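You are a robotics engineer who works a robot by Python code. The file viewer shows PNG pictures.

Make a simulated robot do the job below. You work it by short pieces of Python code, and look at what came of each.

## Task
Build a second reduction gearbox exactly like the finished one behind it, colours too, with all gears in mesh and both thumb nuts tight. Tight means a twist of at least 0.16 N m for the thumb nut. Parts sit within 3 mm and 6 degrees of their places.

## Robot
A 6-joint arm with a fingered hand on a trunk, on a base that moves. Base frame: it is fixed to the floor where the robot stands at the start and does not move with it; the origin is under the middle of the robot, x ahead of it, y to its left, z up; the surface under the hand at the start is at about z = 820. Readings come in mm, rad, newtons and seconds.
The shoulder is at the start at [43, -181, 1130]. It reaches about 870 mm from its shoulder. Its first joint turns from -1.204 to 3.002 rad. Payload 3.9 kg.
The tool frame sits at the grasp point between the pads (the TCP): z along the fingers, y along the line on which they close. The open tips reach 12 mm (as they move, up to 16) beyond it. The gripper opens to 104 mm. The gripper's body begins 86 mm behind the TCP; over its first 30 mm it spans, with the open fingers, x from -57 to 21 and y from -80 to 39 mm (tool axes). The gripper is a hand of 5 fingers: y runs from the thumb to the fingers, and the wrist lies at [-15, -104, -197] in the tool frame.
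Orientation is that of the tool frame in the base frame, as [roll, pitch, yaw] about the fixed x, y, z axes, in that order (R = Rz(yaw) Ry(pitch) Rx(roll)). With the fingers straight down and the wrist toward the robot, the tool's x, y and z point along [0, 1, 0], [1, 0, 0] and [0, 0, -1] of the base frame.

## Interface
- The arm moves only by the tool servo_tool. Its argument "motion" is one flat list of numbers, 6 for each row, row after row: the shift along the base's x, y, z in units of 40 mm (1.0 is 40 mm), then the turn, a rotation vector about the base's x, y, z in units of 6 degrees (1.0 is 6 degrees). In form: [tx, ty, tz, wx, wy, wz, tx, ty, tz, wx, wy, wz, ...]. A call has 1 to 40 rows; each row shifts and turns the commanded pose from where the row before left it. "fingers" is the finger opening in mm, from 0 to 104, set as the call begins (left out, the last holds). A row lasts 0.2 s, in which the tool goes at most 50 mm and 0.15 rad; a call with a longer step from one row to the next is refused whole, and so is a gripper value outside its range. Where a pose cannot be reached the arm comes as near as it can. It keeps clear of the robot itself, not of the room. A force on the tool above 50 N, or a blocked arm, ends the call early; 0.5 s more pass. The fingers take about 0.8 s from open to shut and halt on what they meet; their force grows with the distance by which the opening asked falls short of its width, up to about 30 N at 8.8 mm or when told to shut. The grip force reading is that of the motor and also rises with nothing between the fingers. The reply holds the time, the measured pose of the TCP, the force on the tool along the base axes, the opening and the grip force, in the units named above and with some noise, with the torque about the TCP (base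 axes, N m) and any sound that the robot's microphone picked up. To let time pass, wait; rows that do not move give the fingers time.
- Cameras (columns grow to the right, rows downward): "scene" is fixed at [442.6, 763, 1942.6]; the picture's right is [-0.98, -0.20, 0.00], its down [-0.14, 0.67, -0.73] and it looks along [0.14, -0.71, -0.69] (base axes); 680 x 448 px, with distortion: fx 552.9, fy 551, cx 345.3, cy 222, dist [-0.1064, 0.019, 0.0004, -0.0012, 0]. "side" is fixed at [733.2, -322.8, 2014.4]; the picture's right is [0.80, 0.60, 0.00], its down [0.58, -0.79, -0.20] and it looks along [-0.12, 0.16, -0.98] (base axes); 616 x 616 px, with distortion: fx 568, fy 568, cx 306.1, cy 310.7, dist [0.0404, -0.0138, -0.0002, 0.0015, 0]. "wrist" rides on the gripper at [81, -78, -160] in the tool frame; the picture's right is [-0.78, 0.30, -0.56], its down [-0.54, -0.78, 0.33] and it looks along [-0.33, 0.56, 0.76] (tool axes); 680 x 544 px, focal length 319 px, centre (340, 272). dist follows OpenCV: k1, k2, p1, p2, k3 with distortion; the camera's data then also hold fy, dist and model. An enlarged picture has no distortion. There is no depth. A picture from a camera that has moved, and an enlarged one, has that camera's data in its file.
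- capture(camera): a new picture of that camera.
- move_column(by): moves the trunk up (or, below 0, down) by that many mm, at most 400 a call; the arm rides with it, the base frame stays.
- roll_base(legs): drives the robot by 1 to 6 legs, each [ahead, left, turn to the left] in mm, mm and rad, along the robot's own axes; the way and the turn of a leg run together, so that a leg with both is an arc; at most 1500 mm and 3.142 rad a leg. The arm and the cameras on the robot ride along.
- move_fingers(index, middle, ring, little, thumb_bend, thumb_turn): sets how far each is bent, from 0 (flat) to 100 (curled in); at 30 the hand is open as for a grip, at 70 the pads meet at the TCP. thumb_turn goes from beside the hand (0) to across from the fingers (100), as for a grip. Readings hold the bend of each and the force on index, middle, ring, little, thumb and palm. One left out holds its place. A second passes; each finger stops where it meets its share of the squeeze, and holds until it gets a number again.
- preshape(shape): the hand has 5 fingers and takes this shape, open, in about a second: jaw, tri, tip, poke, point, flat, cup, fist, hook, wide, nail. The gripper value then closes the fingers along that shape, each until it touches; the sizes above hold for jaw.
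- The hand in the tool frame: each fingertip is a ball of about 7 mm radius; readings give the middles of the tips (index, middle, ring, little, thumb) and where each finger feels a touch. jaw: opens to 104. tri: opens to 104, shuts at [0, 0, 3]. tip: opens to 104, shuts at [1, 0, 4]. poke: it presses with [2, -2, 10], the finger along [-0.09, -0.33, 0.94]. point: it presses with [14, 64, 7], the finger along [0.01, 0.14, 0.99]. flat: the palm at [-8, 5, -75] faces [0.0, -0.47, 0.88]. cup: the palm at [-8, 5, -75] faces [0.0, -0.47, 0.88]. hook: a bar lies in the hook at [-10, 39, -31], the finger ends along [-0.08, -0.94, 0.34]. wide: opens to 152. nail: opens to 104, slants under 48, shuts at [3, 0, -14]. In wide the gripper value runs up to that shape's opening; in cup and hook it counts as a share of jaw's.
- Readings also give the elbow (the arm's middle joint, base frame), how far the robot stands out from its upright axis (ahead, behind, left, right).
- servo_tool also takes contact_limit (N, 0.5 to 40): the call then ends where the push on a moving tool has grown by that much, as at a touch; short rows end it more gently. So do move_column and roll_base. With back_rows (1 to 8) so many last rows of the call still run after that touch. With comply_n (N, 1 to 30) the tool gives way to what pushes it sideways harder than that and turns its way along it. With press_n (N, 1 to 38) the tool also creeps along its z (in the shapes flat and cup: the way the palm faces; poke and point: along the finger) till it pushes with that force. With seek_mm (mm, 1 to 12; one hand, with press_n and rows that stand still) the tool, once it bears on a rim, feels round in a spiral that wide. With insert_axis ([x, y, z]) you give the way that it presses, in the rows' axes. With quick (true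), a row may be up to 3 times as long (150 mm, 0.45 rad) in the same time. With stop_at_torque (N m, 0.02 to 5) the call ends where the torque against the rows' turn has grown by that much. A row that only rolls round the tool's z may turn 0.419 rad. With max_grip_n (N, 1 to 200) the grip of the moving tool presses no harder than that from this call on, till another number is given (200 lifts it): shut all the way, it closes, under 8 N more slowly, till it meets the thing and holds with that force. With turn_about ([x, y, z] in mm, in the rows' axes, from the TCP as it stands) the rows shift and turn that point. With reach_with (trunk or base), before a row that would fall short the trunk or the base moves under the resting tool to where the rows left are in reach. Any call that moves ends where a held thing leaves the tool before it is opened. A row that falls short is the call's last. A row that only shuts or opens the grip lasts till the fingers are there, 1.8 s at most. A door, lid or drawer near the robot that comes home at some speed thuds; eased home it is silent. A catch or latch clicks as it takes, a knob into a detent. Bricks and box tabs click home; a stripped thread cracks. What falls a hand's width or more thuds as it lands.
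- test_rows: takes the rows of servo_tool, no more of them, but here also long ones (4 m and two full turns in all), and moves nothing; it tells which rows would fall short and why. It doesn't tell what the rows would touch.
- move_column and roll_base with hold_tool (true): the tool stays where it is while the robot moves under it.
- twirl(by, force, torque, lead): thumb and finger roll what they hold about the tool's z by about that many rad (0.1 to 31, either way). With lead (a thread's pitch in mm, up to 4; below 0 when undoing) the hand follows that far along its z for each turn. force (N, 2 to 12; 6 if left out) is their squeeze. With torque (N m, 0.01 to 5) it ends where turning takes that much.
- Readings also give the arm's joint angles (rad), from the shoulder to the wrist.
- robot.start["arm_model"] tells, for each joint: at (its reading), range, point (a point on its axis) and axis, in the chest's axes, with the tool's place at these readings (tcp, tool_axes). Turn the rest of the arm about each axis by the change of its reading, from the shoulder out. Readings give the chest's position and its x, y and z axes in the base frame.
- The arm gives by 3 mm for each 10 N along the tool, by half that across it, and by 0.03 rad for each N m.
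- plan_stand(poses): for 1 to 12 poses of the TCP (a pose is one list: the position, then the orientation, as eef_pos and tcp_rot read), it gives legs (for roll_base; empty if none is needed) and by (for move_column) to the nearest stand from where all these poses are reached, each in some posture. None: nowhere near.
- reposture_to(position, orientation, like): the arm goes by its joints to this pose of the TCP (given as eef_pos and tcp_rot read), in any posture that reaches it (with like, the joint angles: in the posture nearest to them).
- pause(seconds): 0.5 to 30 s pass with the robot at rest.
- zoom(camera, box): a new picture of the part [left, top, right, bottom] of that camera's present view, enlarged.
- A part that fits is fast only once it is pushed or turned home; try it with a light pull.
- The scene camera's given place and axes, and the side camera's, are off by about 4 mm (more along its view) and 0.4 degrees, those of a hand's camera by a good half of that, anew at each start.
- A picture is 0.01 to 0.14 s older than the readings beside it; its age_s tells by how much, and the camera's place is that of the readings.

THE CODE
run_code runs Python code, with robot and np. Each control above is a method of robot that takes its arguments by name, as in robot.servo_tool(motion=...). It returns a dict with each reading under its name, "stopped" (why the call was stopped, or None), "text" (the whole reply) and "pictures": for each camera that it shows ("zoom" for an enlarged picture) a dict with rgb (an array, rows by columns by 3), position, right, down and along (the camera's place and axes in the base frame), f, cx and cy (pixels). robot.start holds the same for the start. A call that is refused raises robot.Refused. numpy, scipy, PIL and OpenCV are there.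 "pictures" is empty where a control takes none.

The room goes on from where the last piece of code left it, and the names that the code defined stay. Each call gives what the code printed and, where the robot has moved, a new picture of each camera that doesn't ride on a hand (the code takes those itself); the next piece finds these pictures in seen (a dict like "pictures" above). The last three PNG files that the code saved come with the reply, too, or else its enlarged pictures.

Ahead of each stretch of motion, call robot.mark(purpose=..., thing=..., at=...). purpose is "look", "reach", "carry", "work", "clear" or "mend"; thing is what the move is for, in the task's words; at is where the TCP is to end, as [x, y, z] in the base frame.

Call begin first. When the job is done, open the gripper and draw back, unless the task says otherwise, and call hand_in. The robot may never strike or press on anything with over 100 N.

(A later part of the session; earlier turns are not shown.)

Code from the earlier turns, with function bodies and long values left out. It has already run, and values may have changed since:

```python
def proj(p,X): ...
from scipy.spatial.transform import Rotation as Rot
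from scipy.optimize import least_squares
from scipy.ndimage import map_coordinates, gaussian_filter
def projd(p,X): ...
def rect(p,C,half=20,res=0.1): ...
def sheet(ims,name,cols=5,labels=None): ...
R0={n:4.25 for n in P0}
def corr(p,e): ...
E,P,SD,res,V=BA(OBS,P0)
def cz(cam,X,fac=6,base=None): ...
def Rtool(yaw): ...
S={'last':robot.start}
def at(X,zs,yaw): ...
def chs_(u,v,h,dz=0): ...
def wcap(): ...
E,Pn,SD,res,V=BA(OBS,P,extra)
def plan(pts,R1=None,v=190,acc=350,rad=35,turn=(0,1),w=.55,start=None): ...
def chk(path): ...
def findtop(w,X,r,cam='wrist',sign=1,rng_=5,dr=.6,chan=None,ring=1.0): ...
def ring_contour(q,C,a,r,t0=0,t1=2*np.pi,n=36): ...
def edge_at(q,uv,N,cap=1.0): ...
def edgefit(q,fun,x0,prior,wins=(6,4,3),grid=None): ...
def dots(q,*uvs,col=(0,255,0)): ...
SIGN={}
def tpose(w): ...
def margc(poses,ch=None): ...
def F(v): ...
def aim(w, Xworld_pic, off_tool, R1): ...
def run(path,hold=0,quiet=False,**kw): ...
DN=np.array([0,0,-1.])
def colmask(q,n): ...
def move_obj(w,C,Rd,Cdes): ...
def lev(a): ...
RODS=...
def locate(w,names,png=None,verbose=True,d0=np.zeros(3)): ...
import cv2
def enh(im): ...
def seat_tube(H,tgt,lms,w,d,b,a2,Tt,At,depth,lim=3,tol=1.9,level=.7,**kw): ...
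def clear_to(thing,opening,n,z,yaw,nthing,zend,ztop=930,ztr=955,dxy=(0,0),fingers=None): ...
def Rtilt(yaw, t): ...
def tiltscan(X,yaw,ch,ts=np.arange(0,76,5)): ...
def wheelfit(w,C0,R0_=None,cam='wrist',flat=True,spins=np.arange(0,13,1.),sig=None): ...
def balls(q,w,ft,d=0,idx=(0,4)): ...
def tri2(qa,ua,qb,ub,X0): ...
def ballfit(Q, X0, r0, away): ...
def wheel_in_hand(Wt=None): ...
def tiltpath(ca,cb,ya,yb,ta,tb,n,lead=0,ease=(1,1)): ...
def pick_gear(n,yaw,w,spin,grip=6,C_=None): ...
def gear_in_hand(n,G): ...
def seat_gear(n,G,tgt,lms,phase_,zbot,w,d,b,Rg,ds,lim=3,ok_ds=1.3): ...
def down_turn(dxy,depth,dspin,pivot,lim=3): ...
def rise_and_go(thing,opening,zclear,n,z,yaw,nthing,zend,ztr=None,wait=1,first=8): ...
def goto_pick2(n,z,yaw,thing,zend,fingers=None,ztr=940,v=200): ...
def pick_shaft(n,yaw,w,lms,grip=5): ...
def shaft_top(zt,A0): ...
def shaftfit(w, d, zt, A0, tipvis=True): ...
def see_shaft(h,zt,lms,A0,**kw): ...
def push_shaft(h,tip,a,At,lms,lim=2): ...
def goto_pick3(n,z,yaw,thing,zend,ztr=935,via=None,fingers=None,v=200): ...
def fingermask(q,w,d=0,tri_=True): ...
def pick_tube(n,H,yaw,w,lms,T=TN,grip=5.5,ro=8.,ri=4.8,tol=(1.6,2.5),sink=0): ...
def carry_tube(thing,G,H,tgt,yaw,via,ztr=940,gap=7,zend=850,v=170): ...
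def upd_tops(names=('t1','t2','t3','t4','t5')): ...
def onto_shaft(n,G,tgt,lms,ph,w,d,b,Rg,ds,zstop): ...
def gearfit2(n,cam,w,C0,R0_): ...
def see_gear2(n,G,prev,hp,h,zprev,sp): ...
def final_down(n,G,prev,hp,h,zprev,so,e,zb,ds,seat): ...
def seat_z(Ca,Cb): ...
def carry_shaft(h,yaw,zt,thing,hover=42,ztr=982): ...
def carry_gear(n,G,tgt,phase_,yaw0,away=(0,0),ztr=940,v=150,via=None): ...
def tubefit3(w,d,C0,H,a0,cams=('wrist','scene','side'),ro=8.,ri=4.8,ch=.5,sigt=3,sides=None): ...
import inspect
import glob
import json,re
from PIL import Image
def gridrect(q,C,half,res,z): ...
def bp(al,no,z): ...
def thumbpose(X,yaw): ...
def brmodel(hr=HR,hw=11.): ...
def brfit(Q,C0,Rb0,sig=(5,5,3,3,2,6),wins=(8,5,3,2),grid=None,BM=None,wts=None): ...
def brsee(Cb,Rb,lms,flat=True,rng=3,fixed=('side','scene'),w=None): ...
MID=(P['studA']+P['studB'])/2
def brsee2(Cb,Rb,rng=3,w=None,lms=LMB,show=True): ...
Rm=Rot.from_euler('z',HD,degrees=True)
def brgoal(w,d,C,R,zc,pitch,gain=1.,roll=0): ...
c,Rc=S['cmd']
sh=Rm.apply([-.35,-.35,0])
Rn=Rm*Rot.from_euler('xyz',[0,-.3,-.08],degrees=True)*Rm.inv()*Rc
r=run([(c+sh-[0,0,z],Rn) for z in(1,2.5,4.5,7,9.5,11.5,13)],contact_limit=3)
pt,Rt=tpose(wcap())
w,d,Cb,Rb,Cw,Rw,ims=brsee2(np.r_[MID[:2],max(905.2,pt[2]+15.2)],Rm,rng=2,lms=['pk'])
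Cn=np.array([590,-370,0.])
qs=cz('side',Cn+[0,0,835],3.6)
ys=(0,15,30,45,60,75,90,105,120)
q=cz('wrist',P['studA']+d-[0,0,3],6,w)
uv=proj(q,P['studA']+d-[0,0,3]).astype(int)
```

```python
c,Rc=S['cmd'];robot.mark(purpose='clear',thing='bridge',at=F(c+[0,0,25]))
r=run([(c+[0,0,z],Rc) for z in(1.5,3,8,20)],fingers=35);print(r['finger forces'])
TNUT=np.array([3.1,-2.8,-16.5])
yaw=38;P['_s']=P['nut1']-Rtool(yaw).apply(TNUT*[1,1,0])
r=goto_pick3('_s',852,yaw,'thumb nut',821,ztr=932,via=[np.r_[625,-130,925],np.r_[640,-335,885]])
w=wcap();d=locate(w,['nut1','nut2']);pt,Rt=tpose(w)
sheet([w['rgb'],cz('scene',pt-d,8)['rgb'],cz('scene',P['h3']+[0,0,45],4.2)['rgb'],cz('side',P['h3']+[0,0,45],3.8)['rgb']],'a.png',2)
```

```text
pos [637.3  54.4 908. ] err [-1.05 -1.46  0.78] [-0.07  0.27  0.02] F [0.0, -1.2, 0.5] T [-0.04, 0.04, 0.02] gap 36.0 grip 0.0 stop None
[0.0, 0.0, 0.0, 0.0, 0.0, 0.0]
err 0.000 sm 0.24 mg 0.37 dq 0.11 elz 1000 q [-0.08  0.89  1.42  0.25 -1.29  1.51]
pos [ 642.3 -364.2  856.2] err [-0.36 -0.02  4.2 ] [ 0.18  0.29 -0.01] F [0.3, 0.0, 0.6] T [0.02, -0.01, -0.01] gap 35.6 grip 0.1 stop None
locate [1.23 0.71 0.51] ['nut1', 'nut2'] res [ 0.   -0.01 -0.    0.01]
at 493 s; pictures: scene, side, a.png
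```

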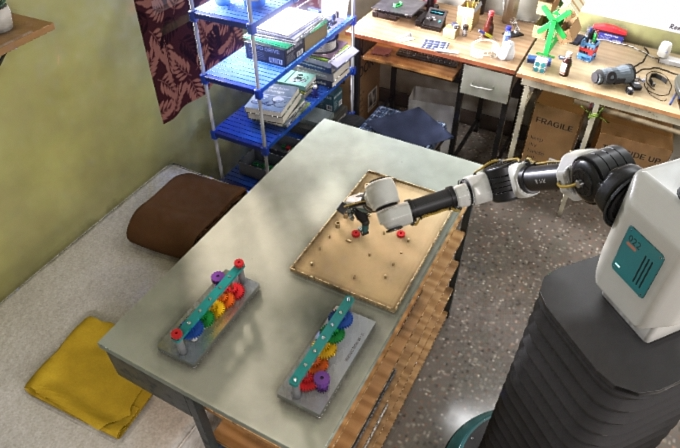

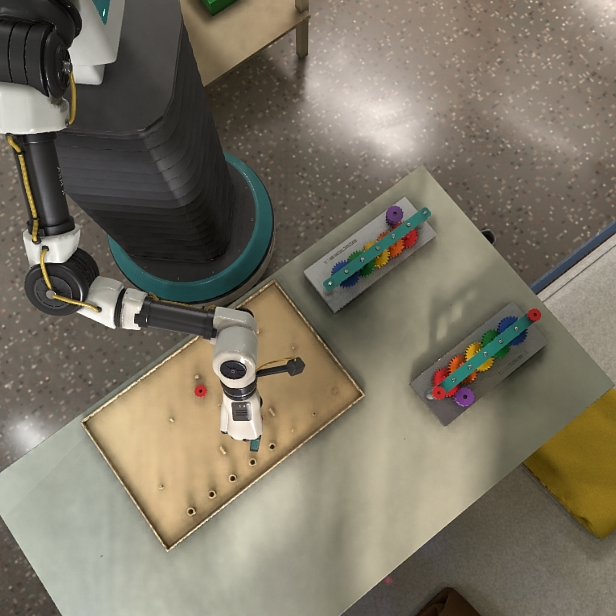

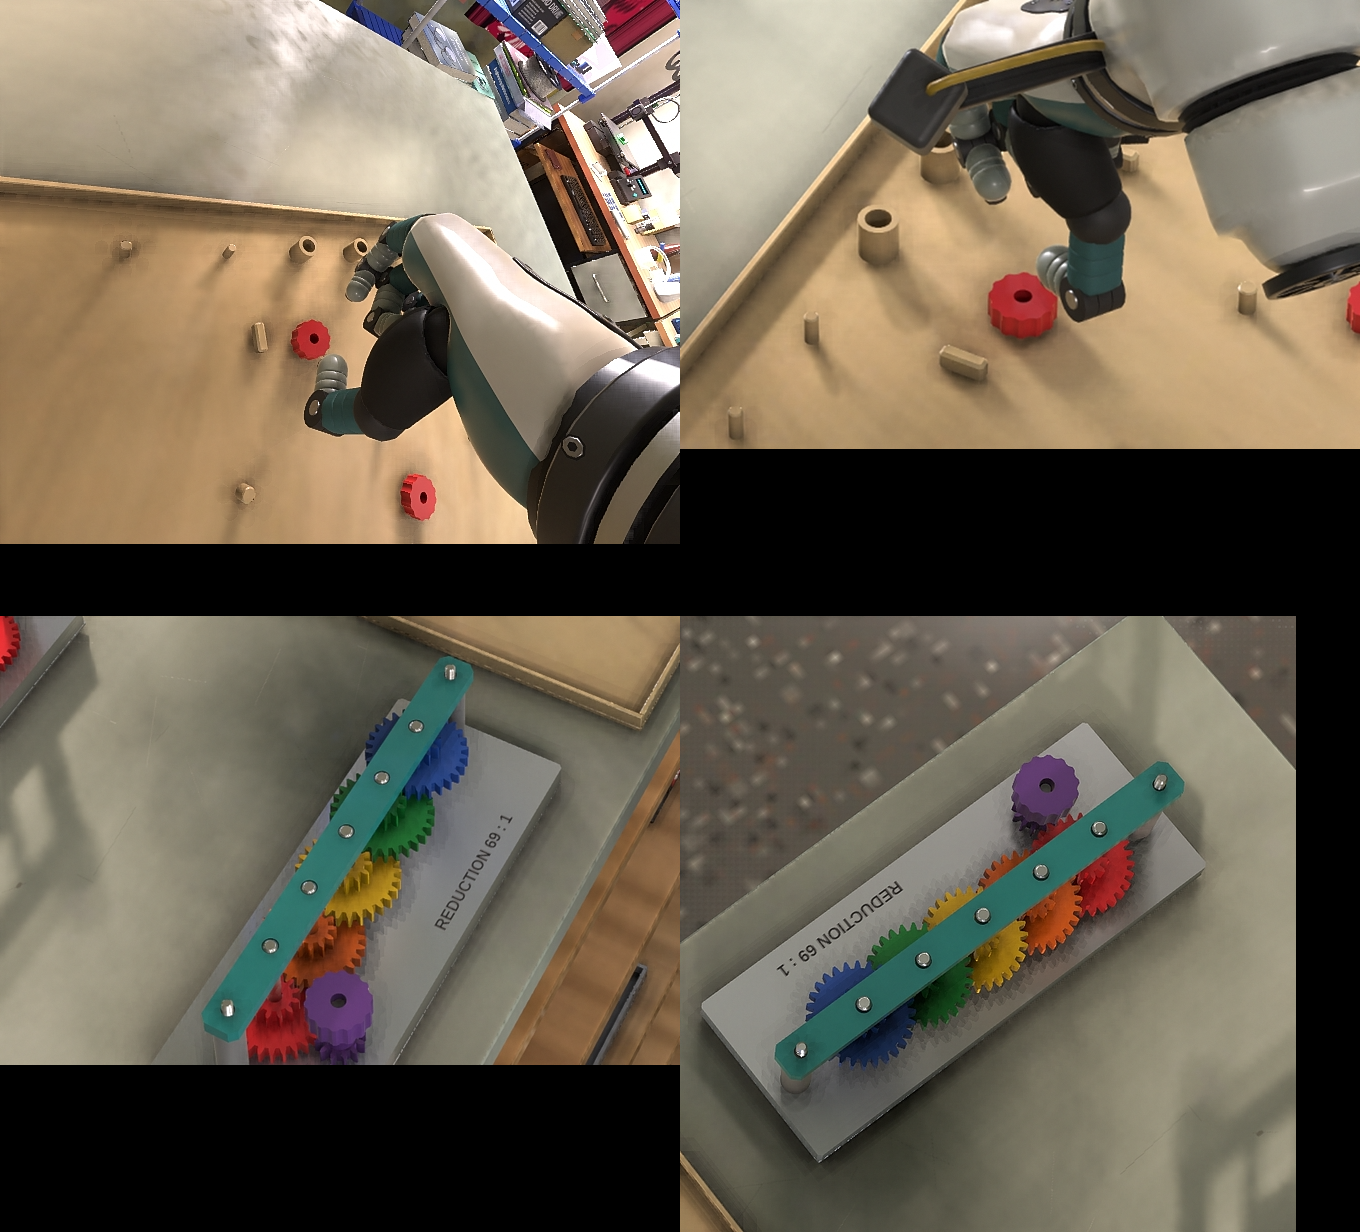

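```python
Cn,rr,e,im=findtop(w,P['nut1']+d,3.33);print(Cn,rr,e)
q=cz('wrist',Cn,6,w);im=rect(q,Cn,16,.05);mk=colmask(dict(rgb=im),'red')
th=np.radians(np.arange(0,360,1.));rs=np.arange(9,15,.025)
i=(320-rs[:,None]*np.cos(th)/.05).astype(int);j=(320-rs[:,None]*np.sin(th)/.05).astype(int);pr=9+mk[i,j].sum(0)*.025
v=Cn-q['position'];az=np.degrees(np.arctan2(v[1],v[0]))%360;sel=abs((np.arange(360)-az+180)%360-180)<60
z12=(pr[sel]-pr[sel].mean())@np.exp(12j*th[sel]);pk0=np.degrees(np.angle(z12))/12;print('peak at',pk0,az)
ph=(np.arange(360)-pk0+15)%30-15;prof=[(k,round(float(np.median(pr[sel&(abs(abs(ph)-k)<.8)])),2)) for k in range(0,16)];print(prof)
sheet([im,q['rgb']],'a.png',2)
```

```text
[ 644.6  -360.34  837.74] 3.3628696015444506 0.019051837542164662
peak at 7.502013589710699 261.4292210817114
[(0, 12.47), (1, 12.47), (2, 12.47), (3, 12.5), (4, 12.46), (5, 12.36), (6, 12.22), (7, 12.1), (8, 11.97), (9, 11.88), (10, 11.78), (11, 11.66), (12, 11.65), (13, 11.62), (14, 11.62), (15, 11.62)]
at 493 s; pictures: a.png
```

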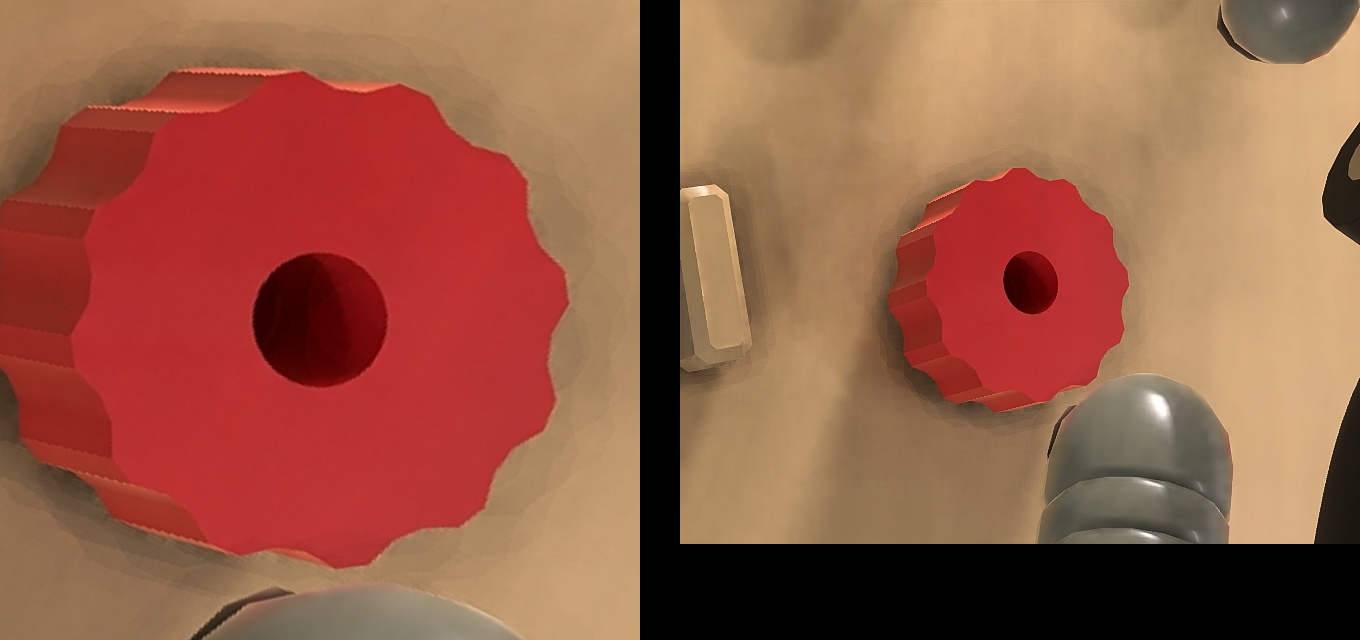

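```python
def nutmodel():
    t=np.radians(np.arange(0,360,2.5)+1.25);f=lambda t:np.interp(abs((np.degrees(t)+15)%30-15),[0,3.8,7,11,15],[12.48,12.48,12.1,11.7,11.6])
    X=lambda t,z:np.c_[f(t)*np.cos(t),f(t)*np.sin(t),z+0*t];T=X(t+.002,0)-X(t-.002,0);T/=np.linalg.norm(T,axis=1)[:,None]
    u=np.linspace(0,2*np.pi,48,endpoint=False)
    return np.vstack([X(t,0),X(t,-12),np.c_[3.35*np.cos(u),3.35*np.sin(u),0*u]]),np.vstack([T,T,np.c_[-np.sin(u),np.cos(u),0*u]]),np.r_[np.zeros(len(t)),np.ones(len(t)),2*np.ones(len(u))]
NM=nutmodel()
def nutfit(Q,C0,Rn0,sig=(4,4,3,4,4,20),wins=(10,6,4,3,2),rng=3,spin=True,FM=None):
    Pm,Tm,K=NM
    def RT(x):return C0+x[:3],Rot.from_rotvec(np.radians([x[3],x[4],0]))*Rn0*Rot.from_euler('z',x[5],degrees=True)
    def fa(q,x,idx):
        C,R=RT(x);X=C+R.apply(Pm[idx]);uv=proj(q,X);t=proj(q,X+.05*R.apply(Tm[idx]))-uv;N=np.c_[t[:,1],-t[:,0]];return uv,N/np.linalg.norm(N,axis=1)[:,None]
    MK=[]
    for k,q in enumerate(Q):
        hsv=cv2.cvtColor(np.asarray(q['rgb']).astype(np.uint8),cv2.COLOR_RGB2HSV).astype(int);m=(abs((hsv[...,0]+90)%180-90)<=7)&(hsv[...,1]>120)
        m=cv2.dilate(m.astype(np.uint8),np.ones((9,9),np.uint8))>0;MK.append(m&~FM[k] if FM else m)
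    def vis(q,mk,x):
        C,R=RT(x);v=R.inv().apply(q['position']-C)[:2];v/=np.linalg.norm(v)
        idx=np.where((K!=1)|(Pm[:,:2]@v>4))[0];uv,N=fa(q,x,idx);H,W=mk.shape
        o=(uv[:,0]>8)&(uv[:,0]<W-9)&(uv[:,1]>8)&(uv[:,1]<H-9);u=np.clip(uv.round().astype(int),0,[W-1,H-1]);return idx[o&mk[u[:,1],u[:,0]]]
    def score(g):
        s_=0
        for q,mk in zip(Q,MK):
            idx=vis(q,mk,g)
            if len(idx):uv,N=fa(q,g,idx);s_+=np.sqrt(np.minimum(edge_at(q,uv,N),3)).sum()
        return s_
    x=np.zeros(6)
    if rng:
        g_=np.arange(-rng,rng+.01,.4);G=[np.array([i,j,0,0,0,k],float) for i in g_ for j in g_ for k in(np.arange(-15,15,3.75) if spin else [0])];x=G[int(np.argmax([score(g) for g in G]))]
    for wn in wins:
        T_=[]
        for q,mk in zip(Q,MK):
            idx=vis(q,mk,x)
            if len(idx)<3:continue
            uv,N=fa(q,x,idx);s=np.arange(-wn,wn+.1,.5);g=gaussian_filter(edge_at(q,uv[:,None]+s[None,:,None]*N[:,None],N[:,None]),(0,1.5));T_.append((q,idx,uv+s[g.argmax(1)][:,None]*N,N,np.minimum(g.max(1)/.5,1)))
        sol=least_squares(lambda y:np.concatenate([((fa(q,y,idx)[0]-tg)*N).sum(1)*wt for q,idx,tg,N,wt in T_]+[y/np.array(sig)]),x,loss='cauchy',f_scale=1.);x=sol.x
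    C,R=RT(x);return C,R,float(np.median(abs(sol.fun))),[dots(t[0],fa(t[0],x,t[1])[0]) for t in T_]
def nutw(w,C,Rn,flat=False,**kw):
    q=cz('wrist',C-[0,0,4],6,w);C,Rn,e,ims=nutfit([q],C,Rn,sig=(4,4,.3,.2,.2,20) if flat else(4,4,2,4,4,20),FM=[fingermask(q,w)],**kw);pt,Rt=tpose(w)
    t=Rt.inv().apply(C-pt);print('nut top in tool',t,'lean',np.degrees(Rn.apply([0,0,1])[:2]),'spin in tool',(Rn.as_euler('xyz',degrees=True)[2]-Rt.as_euler('xyz',degrees=True)[2])%30,'fit',round(e,2));return C,Rn,t,ims[0]
Rnut=Rot.from_euler('z',7.5,degrees=True)
Cn,Rnut,t,im=nutw(w,Cn,Rnut,flat=True,rng=1,spin=False)
R1=Rtool(22.5);TNUT=np.array([3.0,-3.0,-17.]);g=aim(w,Cn,TNUT,R1);g[2]+=2.  # the last move ended 4 mm high of its command
print(g-S['cmd'][0])
path=plan([g+[0,0,18],g],R1,v=60,acc=200,rad=10,turn=(0,.55));assert chk(path)
r=run(path,hold=1);print(r['finger forces'],r['fingertips'])
w=wcap();Cn,Rnut,t,im=nutw(w,Cn,Rnut,flat=True,rng=2.4,spin=False);sheet([im,cz('scene',P['nut1'],12)['rgb']],'a.png',2)
```

```text
nut top in tool [ 4.47 -2.01 18.55] lean [-0.01 -0.06] spin in tool 29.58454162767615 fit 0.05
[  0.57   0.48 -33.55]
err 0.000 sm 0.26 mg 0.58 dq 0.05 elz 1053 q [ 0.12  0.72  1.19  0.07 -1.39  1.61]
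pos [ 645.4 -363.2  817.9] err [ 2.17  0.5  -0.55] [-0.22  0.28  0.3 ] F [0.4, 0.1, -0.6] T [0.02, 0.02, -0.05] gap 35.6 grip 0.1 stop None
[0.0, 0.0, 0.1, 0.0, 0.0, 0.1] [[2.3, 25.0, -14.0], [-9.4, -2.8, -47.6], [-24.4, -6.6, -55.3], [-37.7, -7.6, -61.7], [2.2, -25.4, -15.3]]
nut top in tool [  1.43  -3.03 -17.65] lean [-0.04  0.1 ] spin in tool 14.906022100033221 fit 0.06
at 495 s; pictures: scene, side, a.png
```

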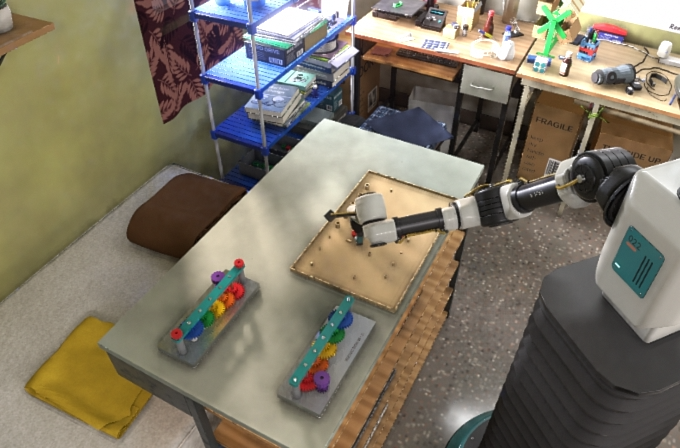

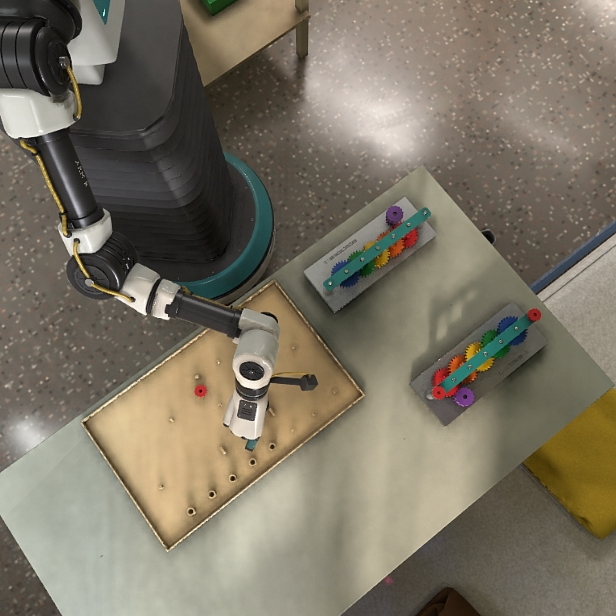

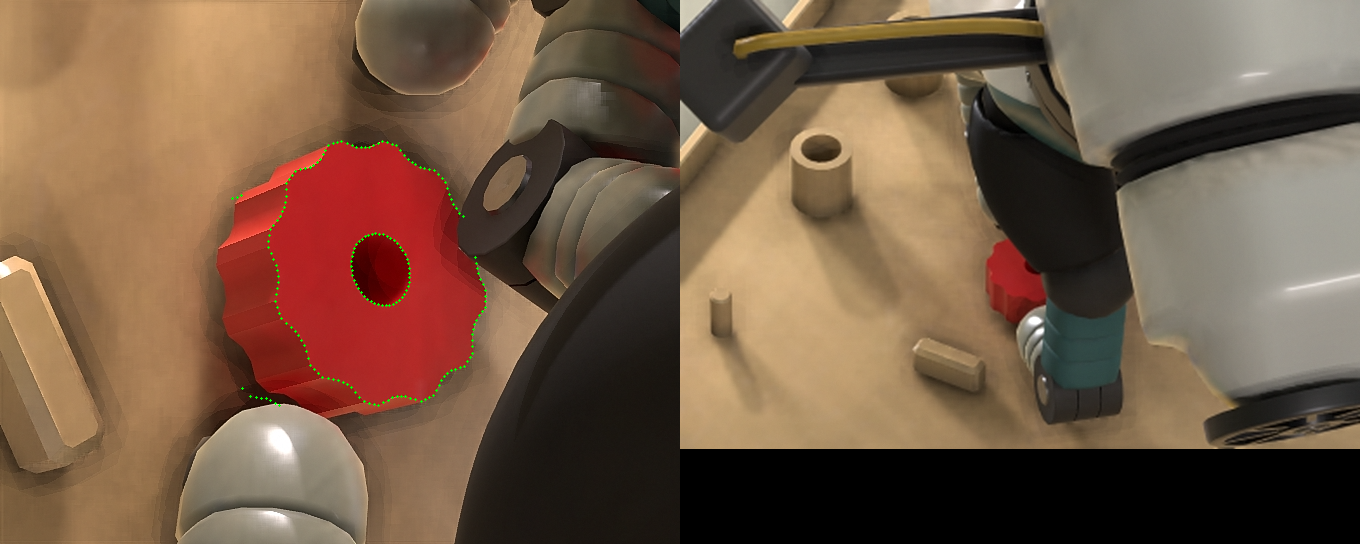

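```python
q=cz('wrist',Cn-[0,0,4],6,w);Pm,Tm,K=NM;v=Rnut.inv().apply(q['position']-Cn)[:2];v/=np.linalg.norm(v);idx=(K==0)&(Pm[:,:2]@v>9)
out=[]
for h in np.arange(5,13.1,.25):
    X=Cn+Rnut.apply(Pm[idx]-[0,0,h]);uv=proj(q,X);t_=proj(q,X+.05*Rnut.apply(Tm[idx]))-uv;N=np.c_[t_[:,1],-t_[:,0]];N/=np.linalg.norm(N,axis=1)[:,None];out.append((h,round(float(edge_at(q,uv,N).mean()),2)))
print(out)
print([k for k in P])
ims=[cz('scene',P['mnutA']-[0,0,8],20)['rgb'],cz('scene',P['mnutB']-[0,0,8],20)['rgb'],cz('scene',P['nut2']-[0,0,6],22)['rgb']];sheet(ims,'a.png',2)
```

```text
[(np.float64(5.0), 0.14), (np.float64(5.25), 0.11), (np.float64(5.5), 0.08), (np.float64(5.75), 0.07), (np.float64(6.0), 0.07), (np.float64(6.25), 0.09), (np.float64(6.5), 0.1), (np.float64(6.75), 0.16), (np.float64(7.0), 0.14), (np.float64(7.25), 0.16), (np.float64(7.5), 0.16), (np.float64(7.75), 0.2), (np.float64(8.0), 0.93), (np.float64(8.25), 1.39), (np.float64(8.5), 5.24), (np.float64(8.75), 11.13), (np.float64(9.0), 15.69), (np.float64(9.25), 12.47), (np.float64(9.5), 5.75), (np.float64(9.75), 1.89), (np.float64(10.0), 0.81), (np.float64(10.25), 0.47), (np.float64(10.5), 0.43), (np.float64(10.75), 0.5), (np.float64(11.0), 0.63), (np.float64(11.25), 0.64), (np.float64(11.5), 0.74), (np.float64(11.75), 0.78), (np.float64(12.0), 0.79), (np.float64(12.25), 0.91), (np.float64(12.5), 1.11), (np.float64(12.75), 1.09), (np.float64(13.0), 0.87)]
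['blue', 'br0', 'br6', 'green', 'h1', 'h2', 'h3', 'h4', 'h5', 'mnutA', 'mnutB', 'mpurple', 'nut1', 'nut2', 'orange', 'post1', 'post2', 'purple', 'red', 'sp1', 'sp2', 'sp3', 'sp4', 'yellow', 's1', 's2', 's3', 's4', 'sptipI', 'sptipM', 'sptipT', 'stub', 'studA', 'studB', 's5', 'br', 't1', 'pk', 't2', 't3', '_s', 't4', 't5']
at 495 s; pictures: a.png
```

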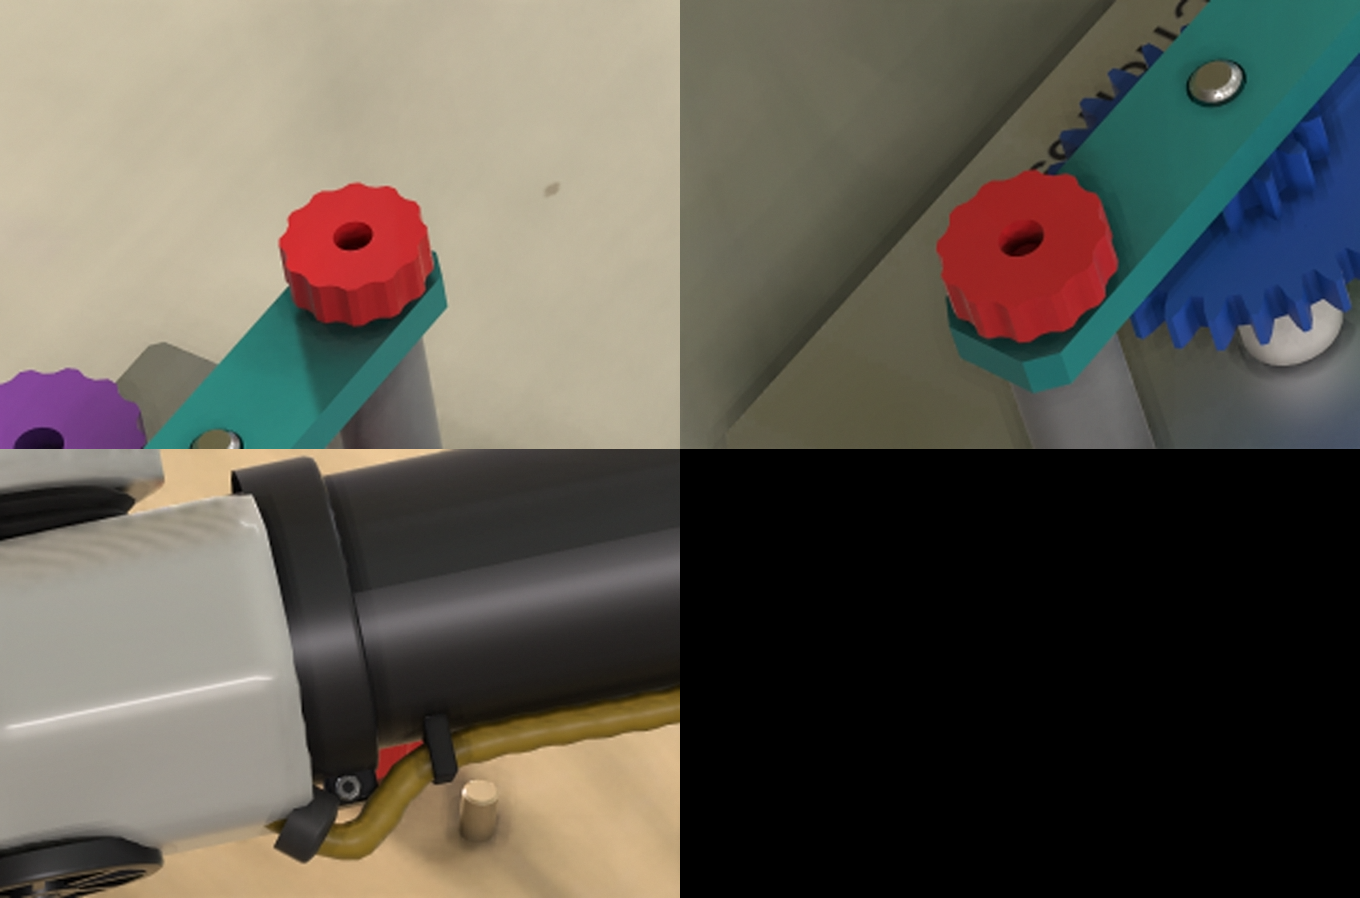

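```python
NM[0][NM[2]==1,2]=-9
c,Rc=S['cmd'];g=c+Rc.apply([-1.9,-1.2,0])+[0,0,.4]
r=run([(g,Rc)],hold=1)
w=wcap();Cn,Rnut,t,im=nutw(w,Cn,Rnut,flat=True,rng=1.6,spin=False)
if abs(t[0]-3.4)<1.4 and abs(t[1]+1.6)<2.2 and abs(t[2]+17.2)<2:
    r=run([],hold=4,fingers=0,max_grip_n=5.5);print(r['finger forces'],r['touch'],r['fingertips'])
    w=wcap();Cn,Rnut,t,im=nutw(w,Cn,Rnut,rng=2,spin=True);pt,Rt=tpose(w);GN=(t,Rt.inv()*Rnut)
    if min(r['finger forces'][0],r['finger forces'][4])>3.5:
        c,Rc=S['cmd'];robot.mark(purpose='carry',thing='thumb nut',at=F(np.r_[P['studA'][:2],906]))
        r=run([(c+[0,0,z],Rc) for z in(3,10,20,30)]);print(r['finger forces'],r['touch'])
        w=wcap();pt,Rt=tpose(w);Cn,Rnut,t,im=nutw(w,pt+Rt.apply(GN[0]),Rt*GN[1],rng=1.2,spin=False);GN=(t,Rt.inv()*Rnut)
sheet([im,cz('scene',pt,12)['rgb']],'a.png',2)
```

```text
pos [ 642.1 -362.8  820.8] err [1.08 0.52 1.95] [-0.1   0.33  0.3 ] F [0.7, 0.3, 0.0] T [0.01, -0.01, 0.01] gap 35.6 grip 0.1 stop None
nut top in tool [  3.47  -1.25 -16.48] lean [-0.13 -0.03] spin in tool 14.845303195514322 fit 0.06
pos [ 642.2 -362.9  820.7] err [1.18 0.42 1.85] [-0.1   0.33  0.3 ] F [0.11, 0.06, -0.05] T [0.0, -0.02, -0.03] gap 19.4 grip 5.3 stop None
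[6.2, 0.1, 0.0, 0.1, 6.1, 0.0] [[2.6, 12.6, -11.8], None, None, None, [0.3, -12.4, -12.8]] [[2.8, 17.8, -13.9], [-8.3, -2.6, -54.6], [-24.7, -8.1, -62.8], [-35.5, -8.4, -67.8], [2.8, -19.6, -15.0]]
nut top in tool [  3.8   -1.21 -16.68] lean [-0.58 -0.13] spin in tool 16.220055568443726 fit 0.05
pos [ 641.6 -362.6  849.7] err [0.58 0.72 0.85] [-0.22  0.28  0.3 ] F [0.2, 0.0, 0.0] T [0.01, -0.02, 0.0] gap 19.3 grip 5.5 stop None
[6.2, 0.0, 0.1, 0.0, 6.3, 0.0] [[1.8, 11.8, -11.9], None, None, None, [1.4, -13.4, -12.5]]
nut top in tool [  3.8   -1.21 -16.68] lean [-0.49 -0.18] spin in tool 16.219171483071136 fit 0.5
at 498 s; pictures: scene, side, a.png
```

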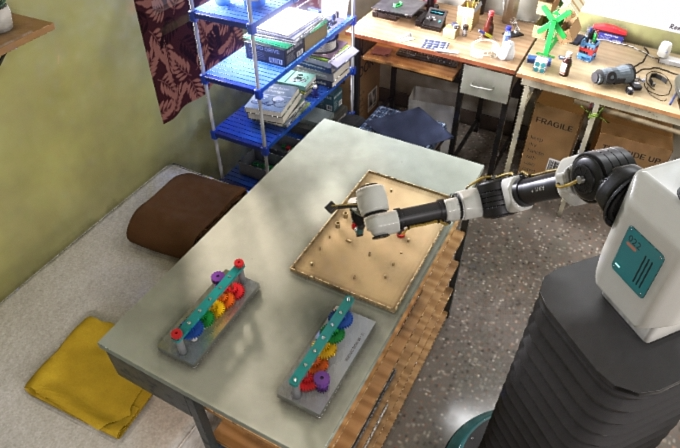

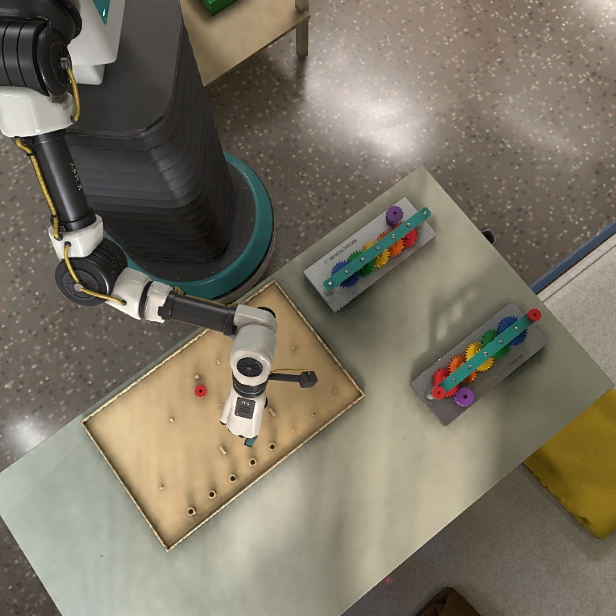

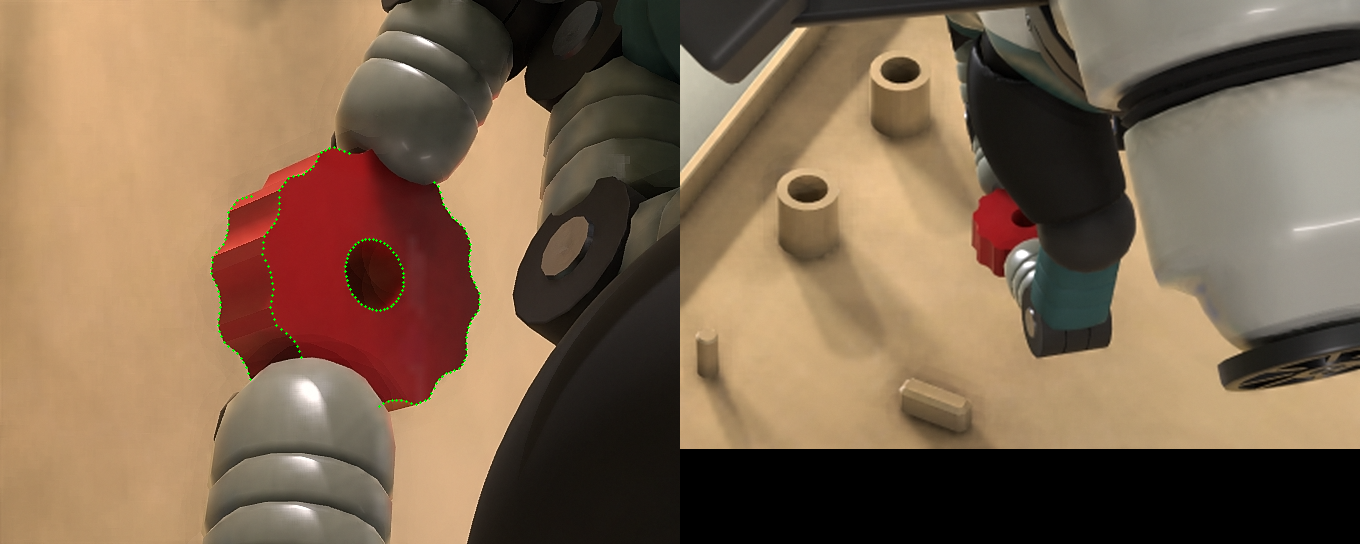

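```python
S['off']=np.array([-1.9,2.,.5])
r=carry_tube('thumb nut',GN,12,P['studA'],108,[np.r_[640,-320,915],np.r_[645,-120,950]],ztr=948,gap=21,zend=906,v=190)
w=wcap();pt,Rt=tpose(w);upd_tops();LN=['t1','t2','t3','t4','pk','studA'];d=locate(w,LN)
def nutsee(tgt,lms,w=None,rng=1.2,spin=False,cams=('scene',)):
    global GN
    w=w or wcap();pt,Rt=tpose(w);d=locate(w,lms)
    Cn,Rn_,t,im=nutw(w,pt+Rt.apply(GN[0]),Rt*GN[1],rng=rng,spin=spin);bw=Cn-d+Rn_.apply([0,0,-12])
    Q=[cz(c_,Cn-d-[0,0,5],16) for c_ in cams];FM=[fingermask(q,w,d) for q in Q]
    C2,R2,e,ims=nutfit(Q,Cn-d,Rn_,sig=(3,3,.5,2,2,5),rng=1.6,spin=False,FM=FM);b2=C2+R2.apply([0,0,-12])
    GN=(t,Rt.inv()*Rn_)
    print('bottom - stud: wrist',bw-tgt,'fixed',b2-tgt,'lean',np.degrees(R2.apply([0,0,1])[:2]),round(e,2),'cmd-true',S['cmd'][0]-pt+d)
    return w,d,Cn-d,Rn_,bw,b2,[im]+ims
w,d,Cn,Rnut,bw,b2,ims=nutsee(P['studA'],LN,w)
sheet(ims+[w['rgb']],'a.png',2)
```

```text
err 0.000 sm 0.25 mg 0.30 dq 0.08 elz 1011 q [ 0.72 -0.1   1.12 -0.26 -1.21  0.3 ]
pos [672.6 176.8 928.6] err [-0.59  1.64 -1.02] [0.04 0.05 0.  ] F [-1.1, -0.6, 0.0] T [0.01, 0.03, 0.01] gap 19.3 grip 5.6 stop None
[6.1, 0.1, 0.0, 0.0, 6.0, 0.0] [[2.0, 12.0, -12.4], None, None, None, [1.0, -13.2, -12.7]]
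t1 [ 0.48 -0.22] [ 0.61 -1.09] 1.44 1.8
t2 [ 0.43 -0.23] [-0.77 -1.16] 1.52 1.64
t3 [ 0.48 -0.15] [1.86 2.09] 1.0 1.76
t4 [0.31 0.  ] [0.77 1.01] 1.5 1.51
t5 [0.09 0.02] [-2.23 -0.26] 1.56 1.47
locate [-2.94 -0.12  0.71] ['pk'] res [0. 0.]
locate [-2.94 -0.12  0.71] ['pk'] res [0. 0.]
nut top in tool [  3.8   -1.21 -16.68] lean [ 0.22 -0.78] spin in tool 16.21850564957228 fit 0.5
bottom - stud: wrist [ 1.49  1.45 22.63] fixed [ 2.1  0.1 18.5] lean [ 0.52 -0.78] 0.06 cmd-true [-3.41  0.7  -1.13]
at 506 s; pictures: scene, side, a.png
```

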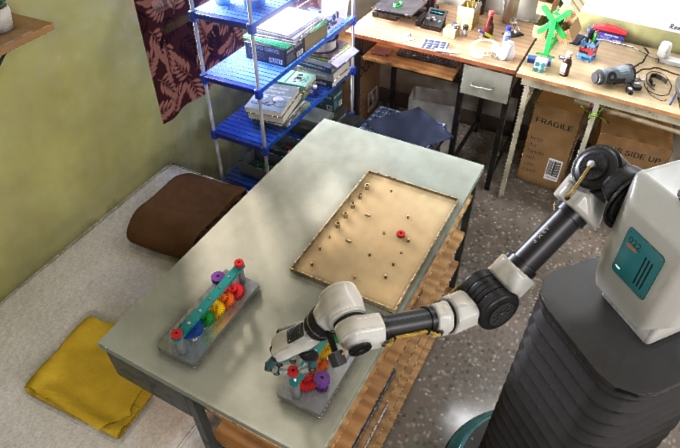

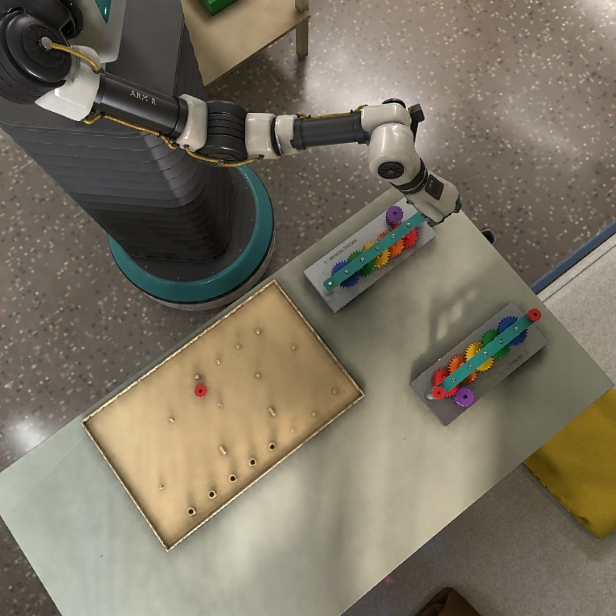

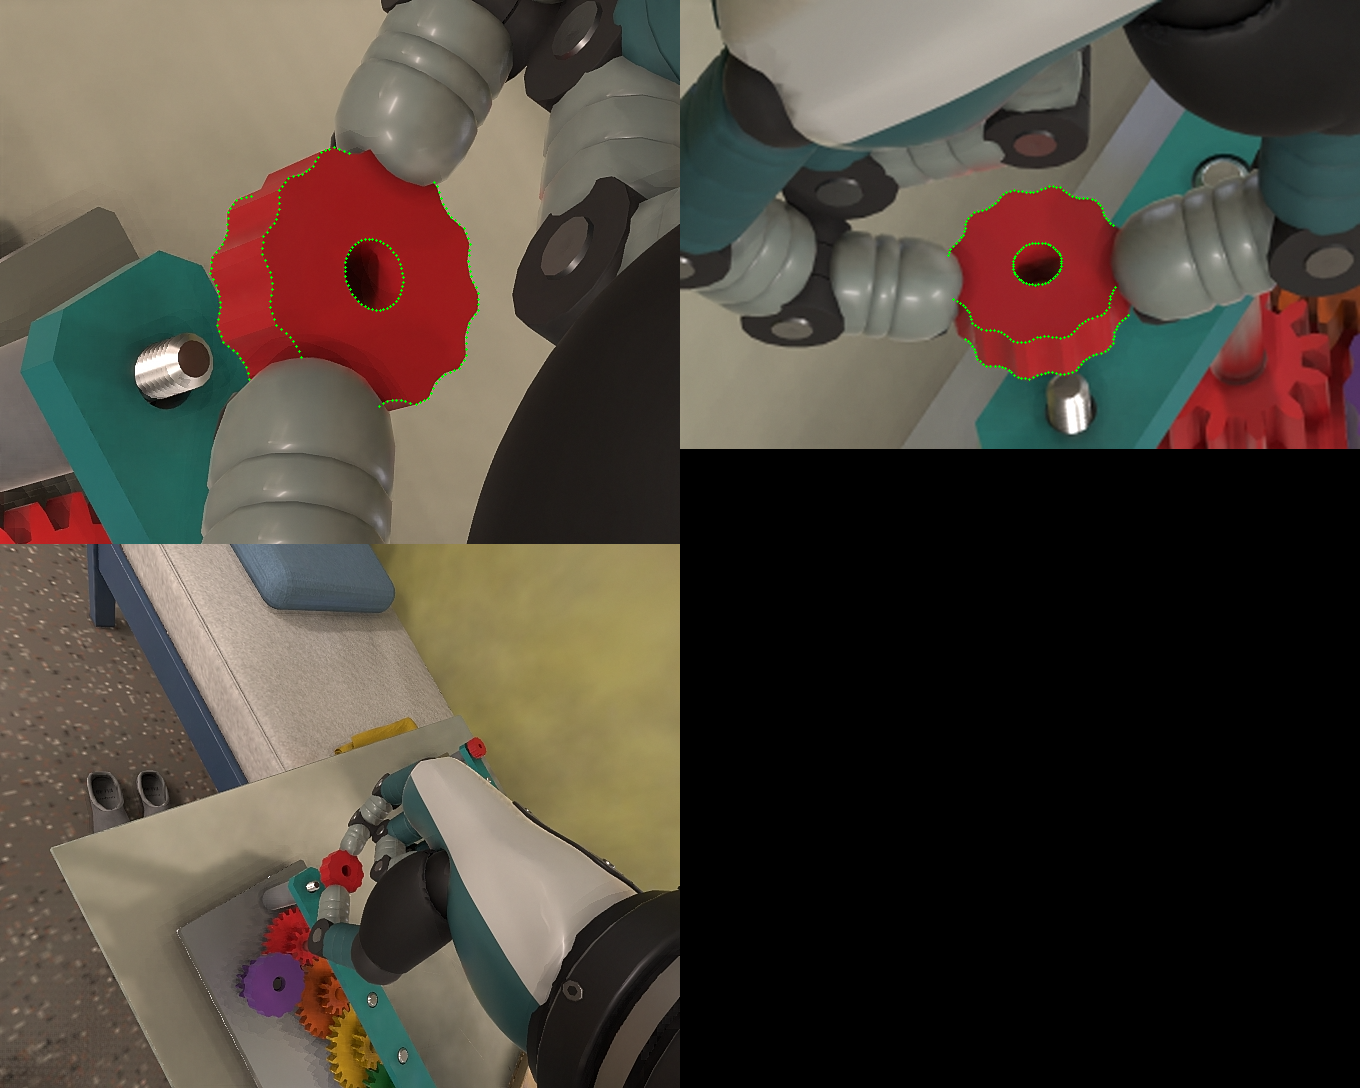

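```python
src=inspect.getsource(nutfit).replace("x=G[int(np.argmax([score(g) for g in G]))]","x=G[int(np.argmax([score(g) for g in G]))].round(6)");exec(src)
def ringtop(cam,X,r,w=None,rng_=2.):
    q=cz(cam,X,6 if cam=='wrist' else 14,w);X=np.array(X,float)
    def f(x):return ring_contour(q,X+[x[0],x[1],0],DN,r)
    g_=np.arange(-rng_,rng_+.01,.15).round(5)
    x,e,uv=edgefit(q,f,[0,0],lambda y:[0],grid=[[i,j] for i in g_ for j in g_],wins=(3,2));st=float(np.percentile(edge_at(q,*f(x)),25))
    im=dots(q,uv);c=np.clip(proj(q,X).astype(int),100,[im.shape[1]-100,im.shape[0]-100]);return X+[x[0],x[1],0],e,st,im[c[1]-100:c[1]+100,c[0]-100:c[0]+100]
ims=[]
for n in('t1','t2','t3','t4','t5','studB'):
    C_,e,st,im=ringtop('side',P[n],RODS[n][1],rng_=1.2);ims.append(im);print(n,C_-P[n],round(e,2),round(st,2))
    if e<.6 and n[0]=='t':P[n]=C_
for n in('t2','t3','studA'):
    C_,e,st,im=ringtop('wrist',P[n]+d*[1,1,0],RODS[n][1],w,rng_=2.5);ims.append(im);print('w',n,C_-P[n],round(e,2),round(st,2))
C_,e,st,im=ringtop('scene',P['studA'],2.1,rng_=1.2);ims.append(im);print('scene studA',C_-P['studA'],e,st)
sheet(ims,'a.png',6)
```

```text
t1 [ 0.23 -0.12  0.  ] 0.5 3.14
t2 [ 0.37 -0.26  0.  ] 0.69 3.4
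t3 [ 0.13 -0.22  0.  ] 0.76 2.18
t4 [0.2  0.01 0.  ] 0.98 2.75
t5 [0.1  0.26 0.  ] 0.89 2.0
studB [-0.15  0.34  0.  ] 1.2 1.72
w t2 [-2.32 -1.88  0.  ] 0.54 3.86
w t3 [-2.85 -2.19  0.  ] 1.23 1.61
w studA [-1.96 -0.69  0.  ] 0.9 4.6
scene studA [-0.04 -0.22  0.  ] 0.8509163383204185 1.2539810425940754
at 506 s; pictures: a.png
```

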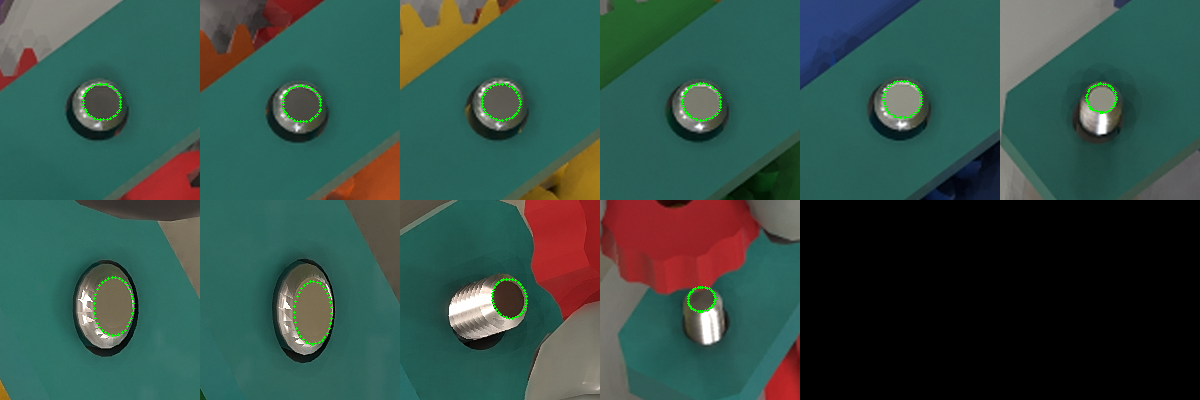

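```python
for n,dd in(('t2',[.37,-.26,0]),('t3',[.13,-.22,0]),('t4',[.2,0,0]),('t5',[.1,.26,0])):P[n]=P[n]+np.array(dd)*.8
def nutsee(tgt,lms,w=None,rng=1.2,spin=False,cams=('scene',),d0=np.array([-2.,-.3,.7]),wl=1.):
    global GN
    w=w or wcap();pt,Rt=tpose(w);cam=corr(w,E['wrist'])['position'];A_=[];b_=[];W_=[];ims=[];used=[]
    for n in lms:
        u,v=projd(w,P[n])
        if not(8<u<672 and 8<v<536):continue
        v=P[n]-cam;sl=v[:2]/v[2];X=P[n]+np.r_[d0[:2]-sl*d0[2],0]
        if n in RODS:
            C_,e,st,im=ringtop('wrist',X,RODS[n][1],w,rng_=2.4);bad=st<1.2 or e>1.4
        else:
            C_,rr,e,im=findtop(w,X,R0[n],rng_=3,sign=SIGN.get(n,1));bad=e>.09 or abs(rr-R0[n])>.2
        if bad:continue
        used.append(n);A_+=[[1,0,-sl[0]],[0,1,-sl[1]]];b_+=list((C_-P[n])[:2]);W_+=[wl/(.12+np.linalg.norm(P[n]-tgt)*.004)]*2
    Cn,Rn_,t,im=nutw(w,pt+Rt.apply(GN[0]),Rt*GN[1],rng=rng,spin=spin);ims=[im];GN=(t,Rt.inv()*Rn_)
    def sol():
        A=np.array(A_).reshape(-1,3);return least_squares(lambda x:np.r_[(A@x-b_)*W_,(x-d0)/[3,3,1.5]],np.array(d0,float),loss='soft_l1',f_scale=1.5).x
    dw=sol()
    for c_ in cams:
        q=cz(c_,Cn-dw-[0,0,5],16);C2,R2,e,im=nutfit([q],Cn-dw,Rn_,sig=(3,3,.05,1.5,1.5,5),rng=2,spin=False,FM=[fingermask(q,w,dw)]);ims+=im
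        v=C2-q['position'];sl=v[:2]/v[2];dd=Cn-C2;A_+=[[1,0,-sl[0]],[0,1,-sl[1]]];b_+=list(dd[:2]-sl*dd[2]);W_+=[1/.2]*2;used.append(c_)
    d=sol();b=Cn-d+Rn_.apply([0,0,-12])
    print(used,'d wrist',dw,'d',d,'res',np.round(np.array(A_)@d-b_,2),'\nbottom - stud',b-tgt,'(wrist only',Cn-dw+Rn_.apply([0,0,-12])-tgt,') cmd-true',S['cmd'][0]-pt+d)
    return w,d,Cn-d,Rn_,b,ims
LN=['pk','t2','t3','studA']
w,d,Cn,Rnut,b,ims=nutsee(P['studA'],LN)
sheet(ims,'a.png',2)
```

```text
nut top in tool [  3.78  -1.12 -16.48] lean [ 0.42 -1.05] spin in tool 16.326165070806084 fit 0.05
['pk', 't2', 't3', 'studA', 'scene'] d wrist [-3.07 -0.16  1.87] d [-3.03 -0.21  1.88] res [ 0.18 -0.56  0.38  0.13  0.58 -0.25 -0.01 -0.01 -0.14  0.17] 
bottom - stud [ 1.64  1.59 21.27] (wrist only [ 1.67  1.55 21.28] ) cmd-true [-3.51  0.62  0.04]
at 506 s; pictures: a.png
```

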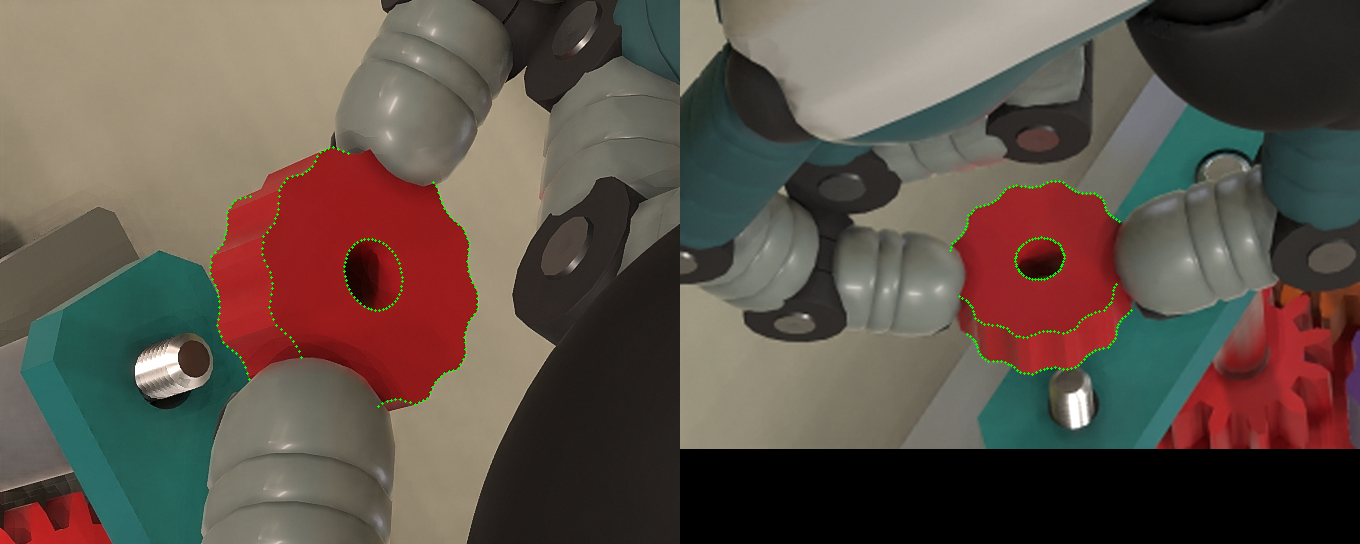

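```python
Rd=Rot.from_rotvec(lev(Rnut.apply([0,0,1])).as_rotvec()*.8);g,Rn=move_obj(w,b+d,Rd,P['studA']+d+[0,0,2.5])
path=plan([g+[0,0,6],g],Rn,v=45,acc=140,rad=8,turn=(0,.7));assert chk(path)
r=run(path,hold=1)
w,d,Cn,Rnut,b,ims=nutsee(P['studA'],['pk','t2','t3'],d0=d)
sheet(ims,'a.png',2)
```

```text
err 0.000 sm 0.36 mg 0.30 dq 0.02 elz 1061 q [ 0.7  -0.1   1.1  -0.28 -1.17  0.31]
pos [672.1 175.  911.6] err [0.52 1.5  0.68] [-0.05  0.08  0.  ] F [0.0, -0.4, -1.1] T [-0.01, 0.01, -0.04] gap 19.3 grip 5.7 stop None
nut top in tool [  3.81  -1.16 -16.55] lean [ 0.13 -0.19] spin in tool 16.319747430742638 fit 0.07
['pk', 't2', 't3', 'scene'] d wrist [-3.48  1.2   0.72] d [-2.78  0.56 -0.03] res [ 0.27 -0.35  0.48  0.18  0.74 -0.16 -0.29  0.06] 
bottom - stud [-0.25 -0.35  2.88] (wrist only [ 0.45 -0.99  2.13] ) cmd-true [-3.32  1.   -0.27]
at 508 s; pictures: scene, side, a.png
```

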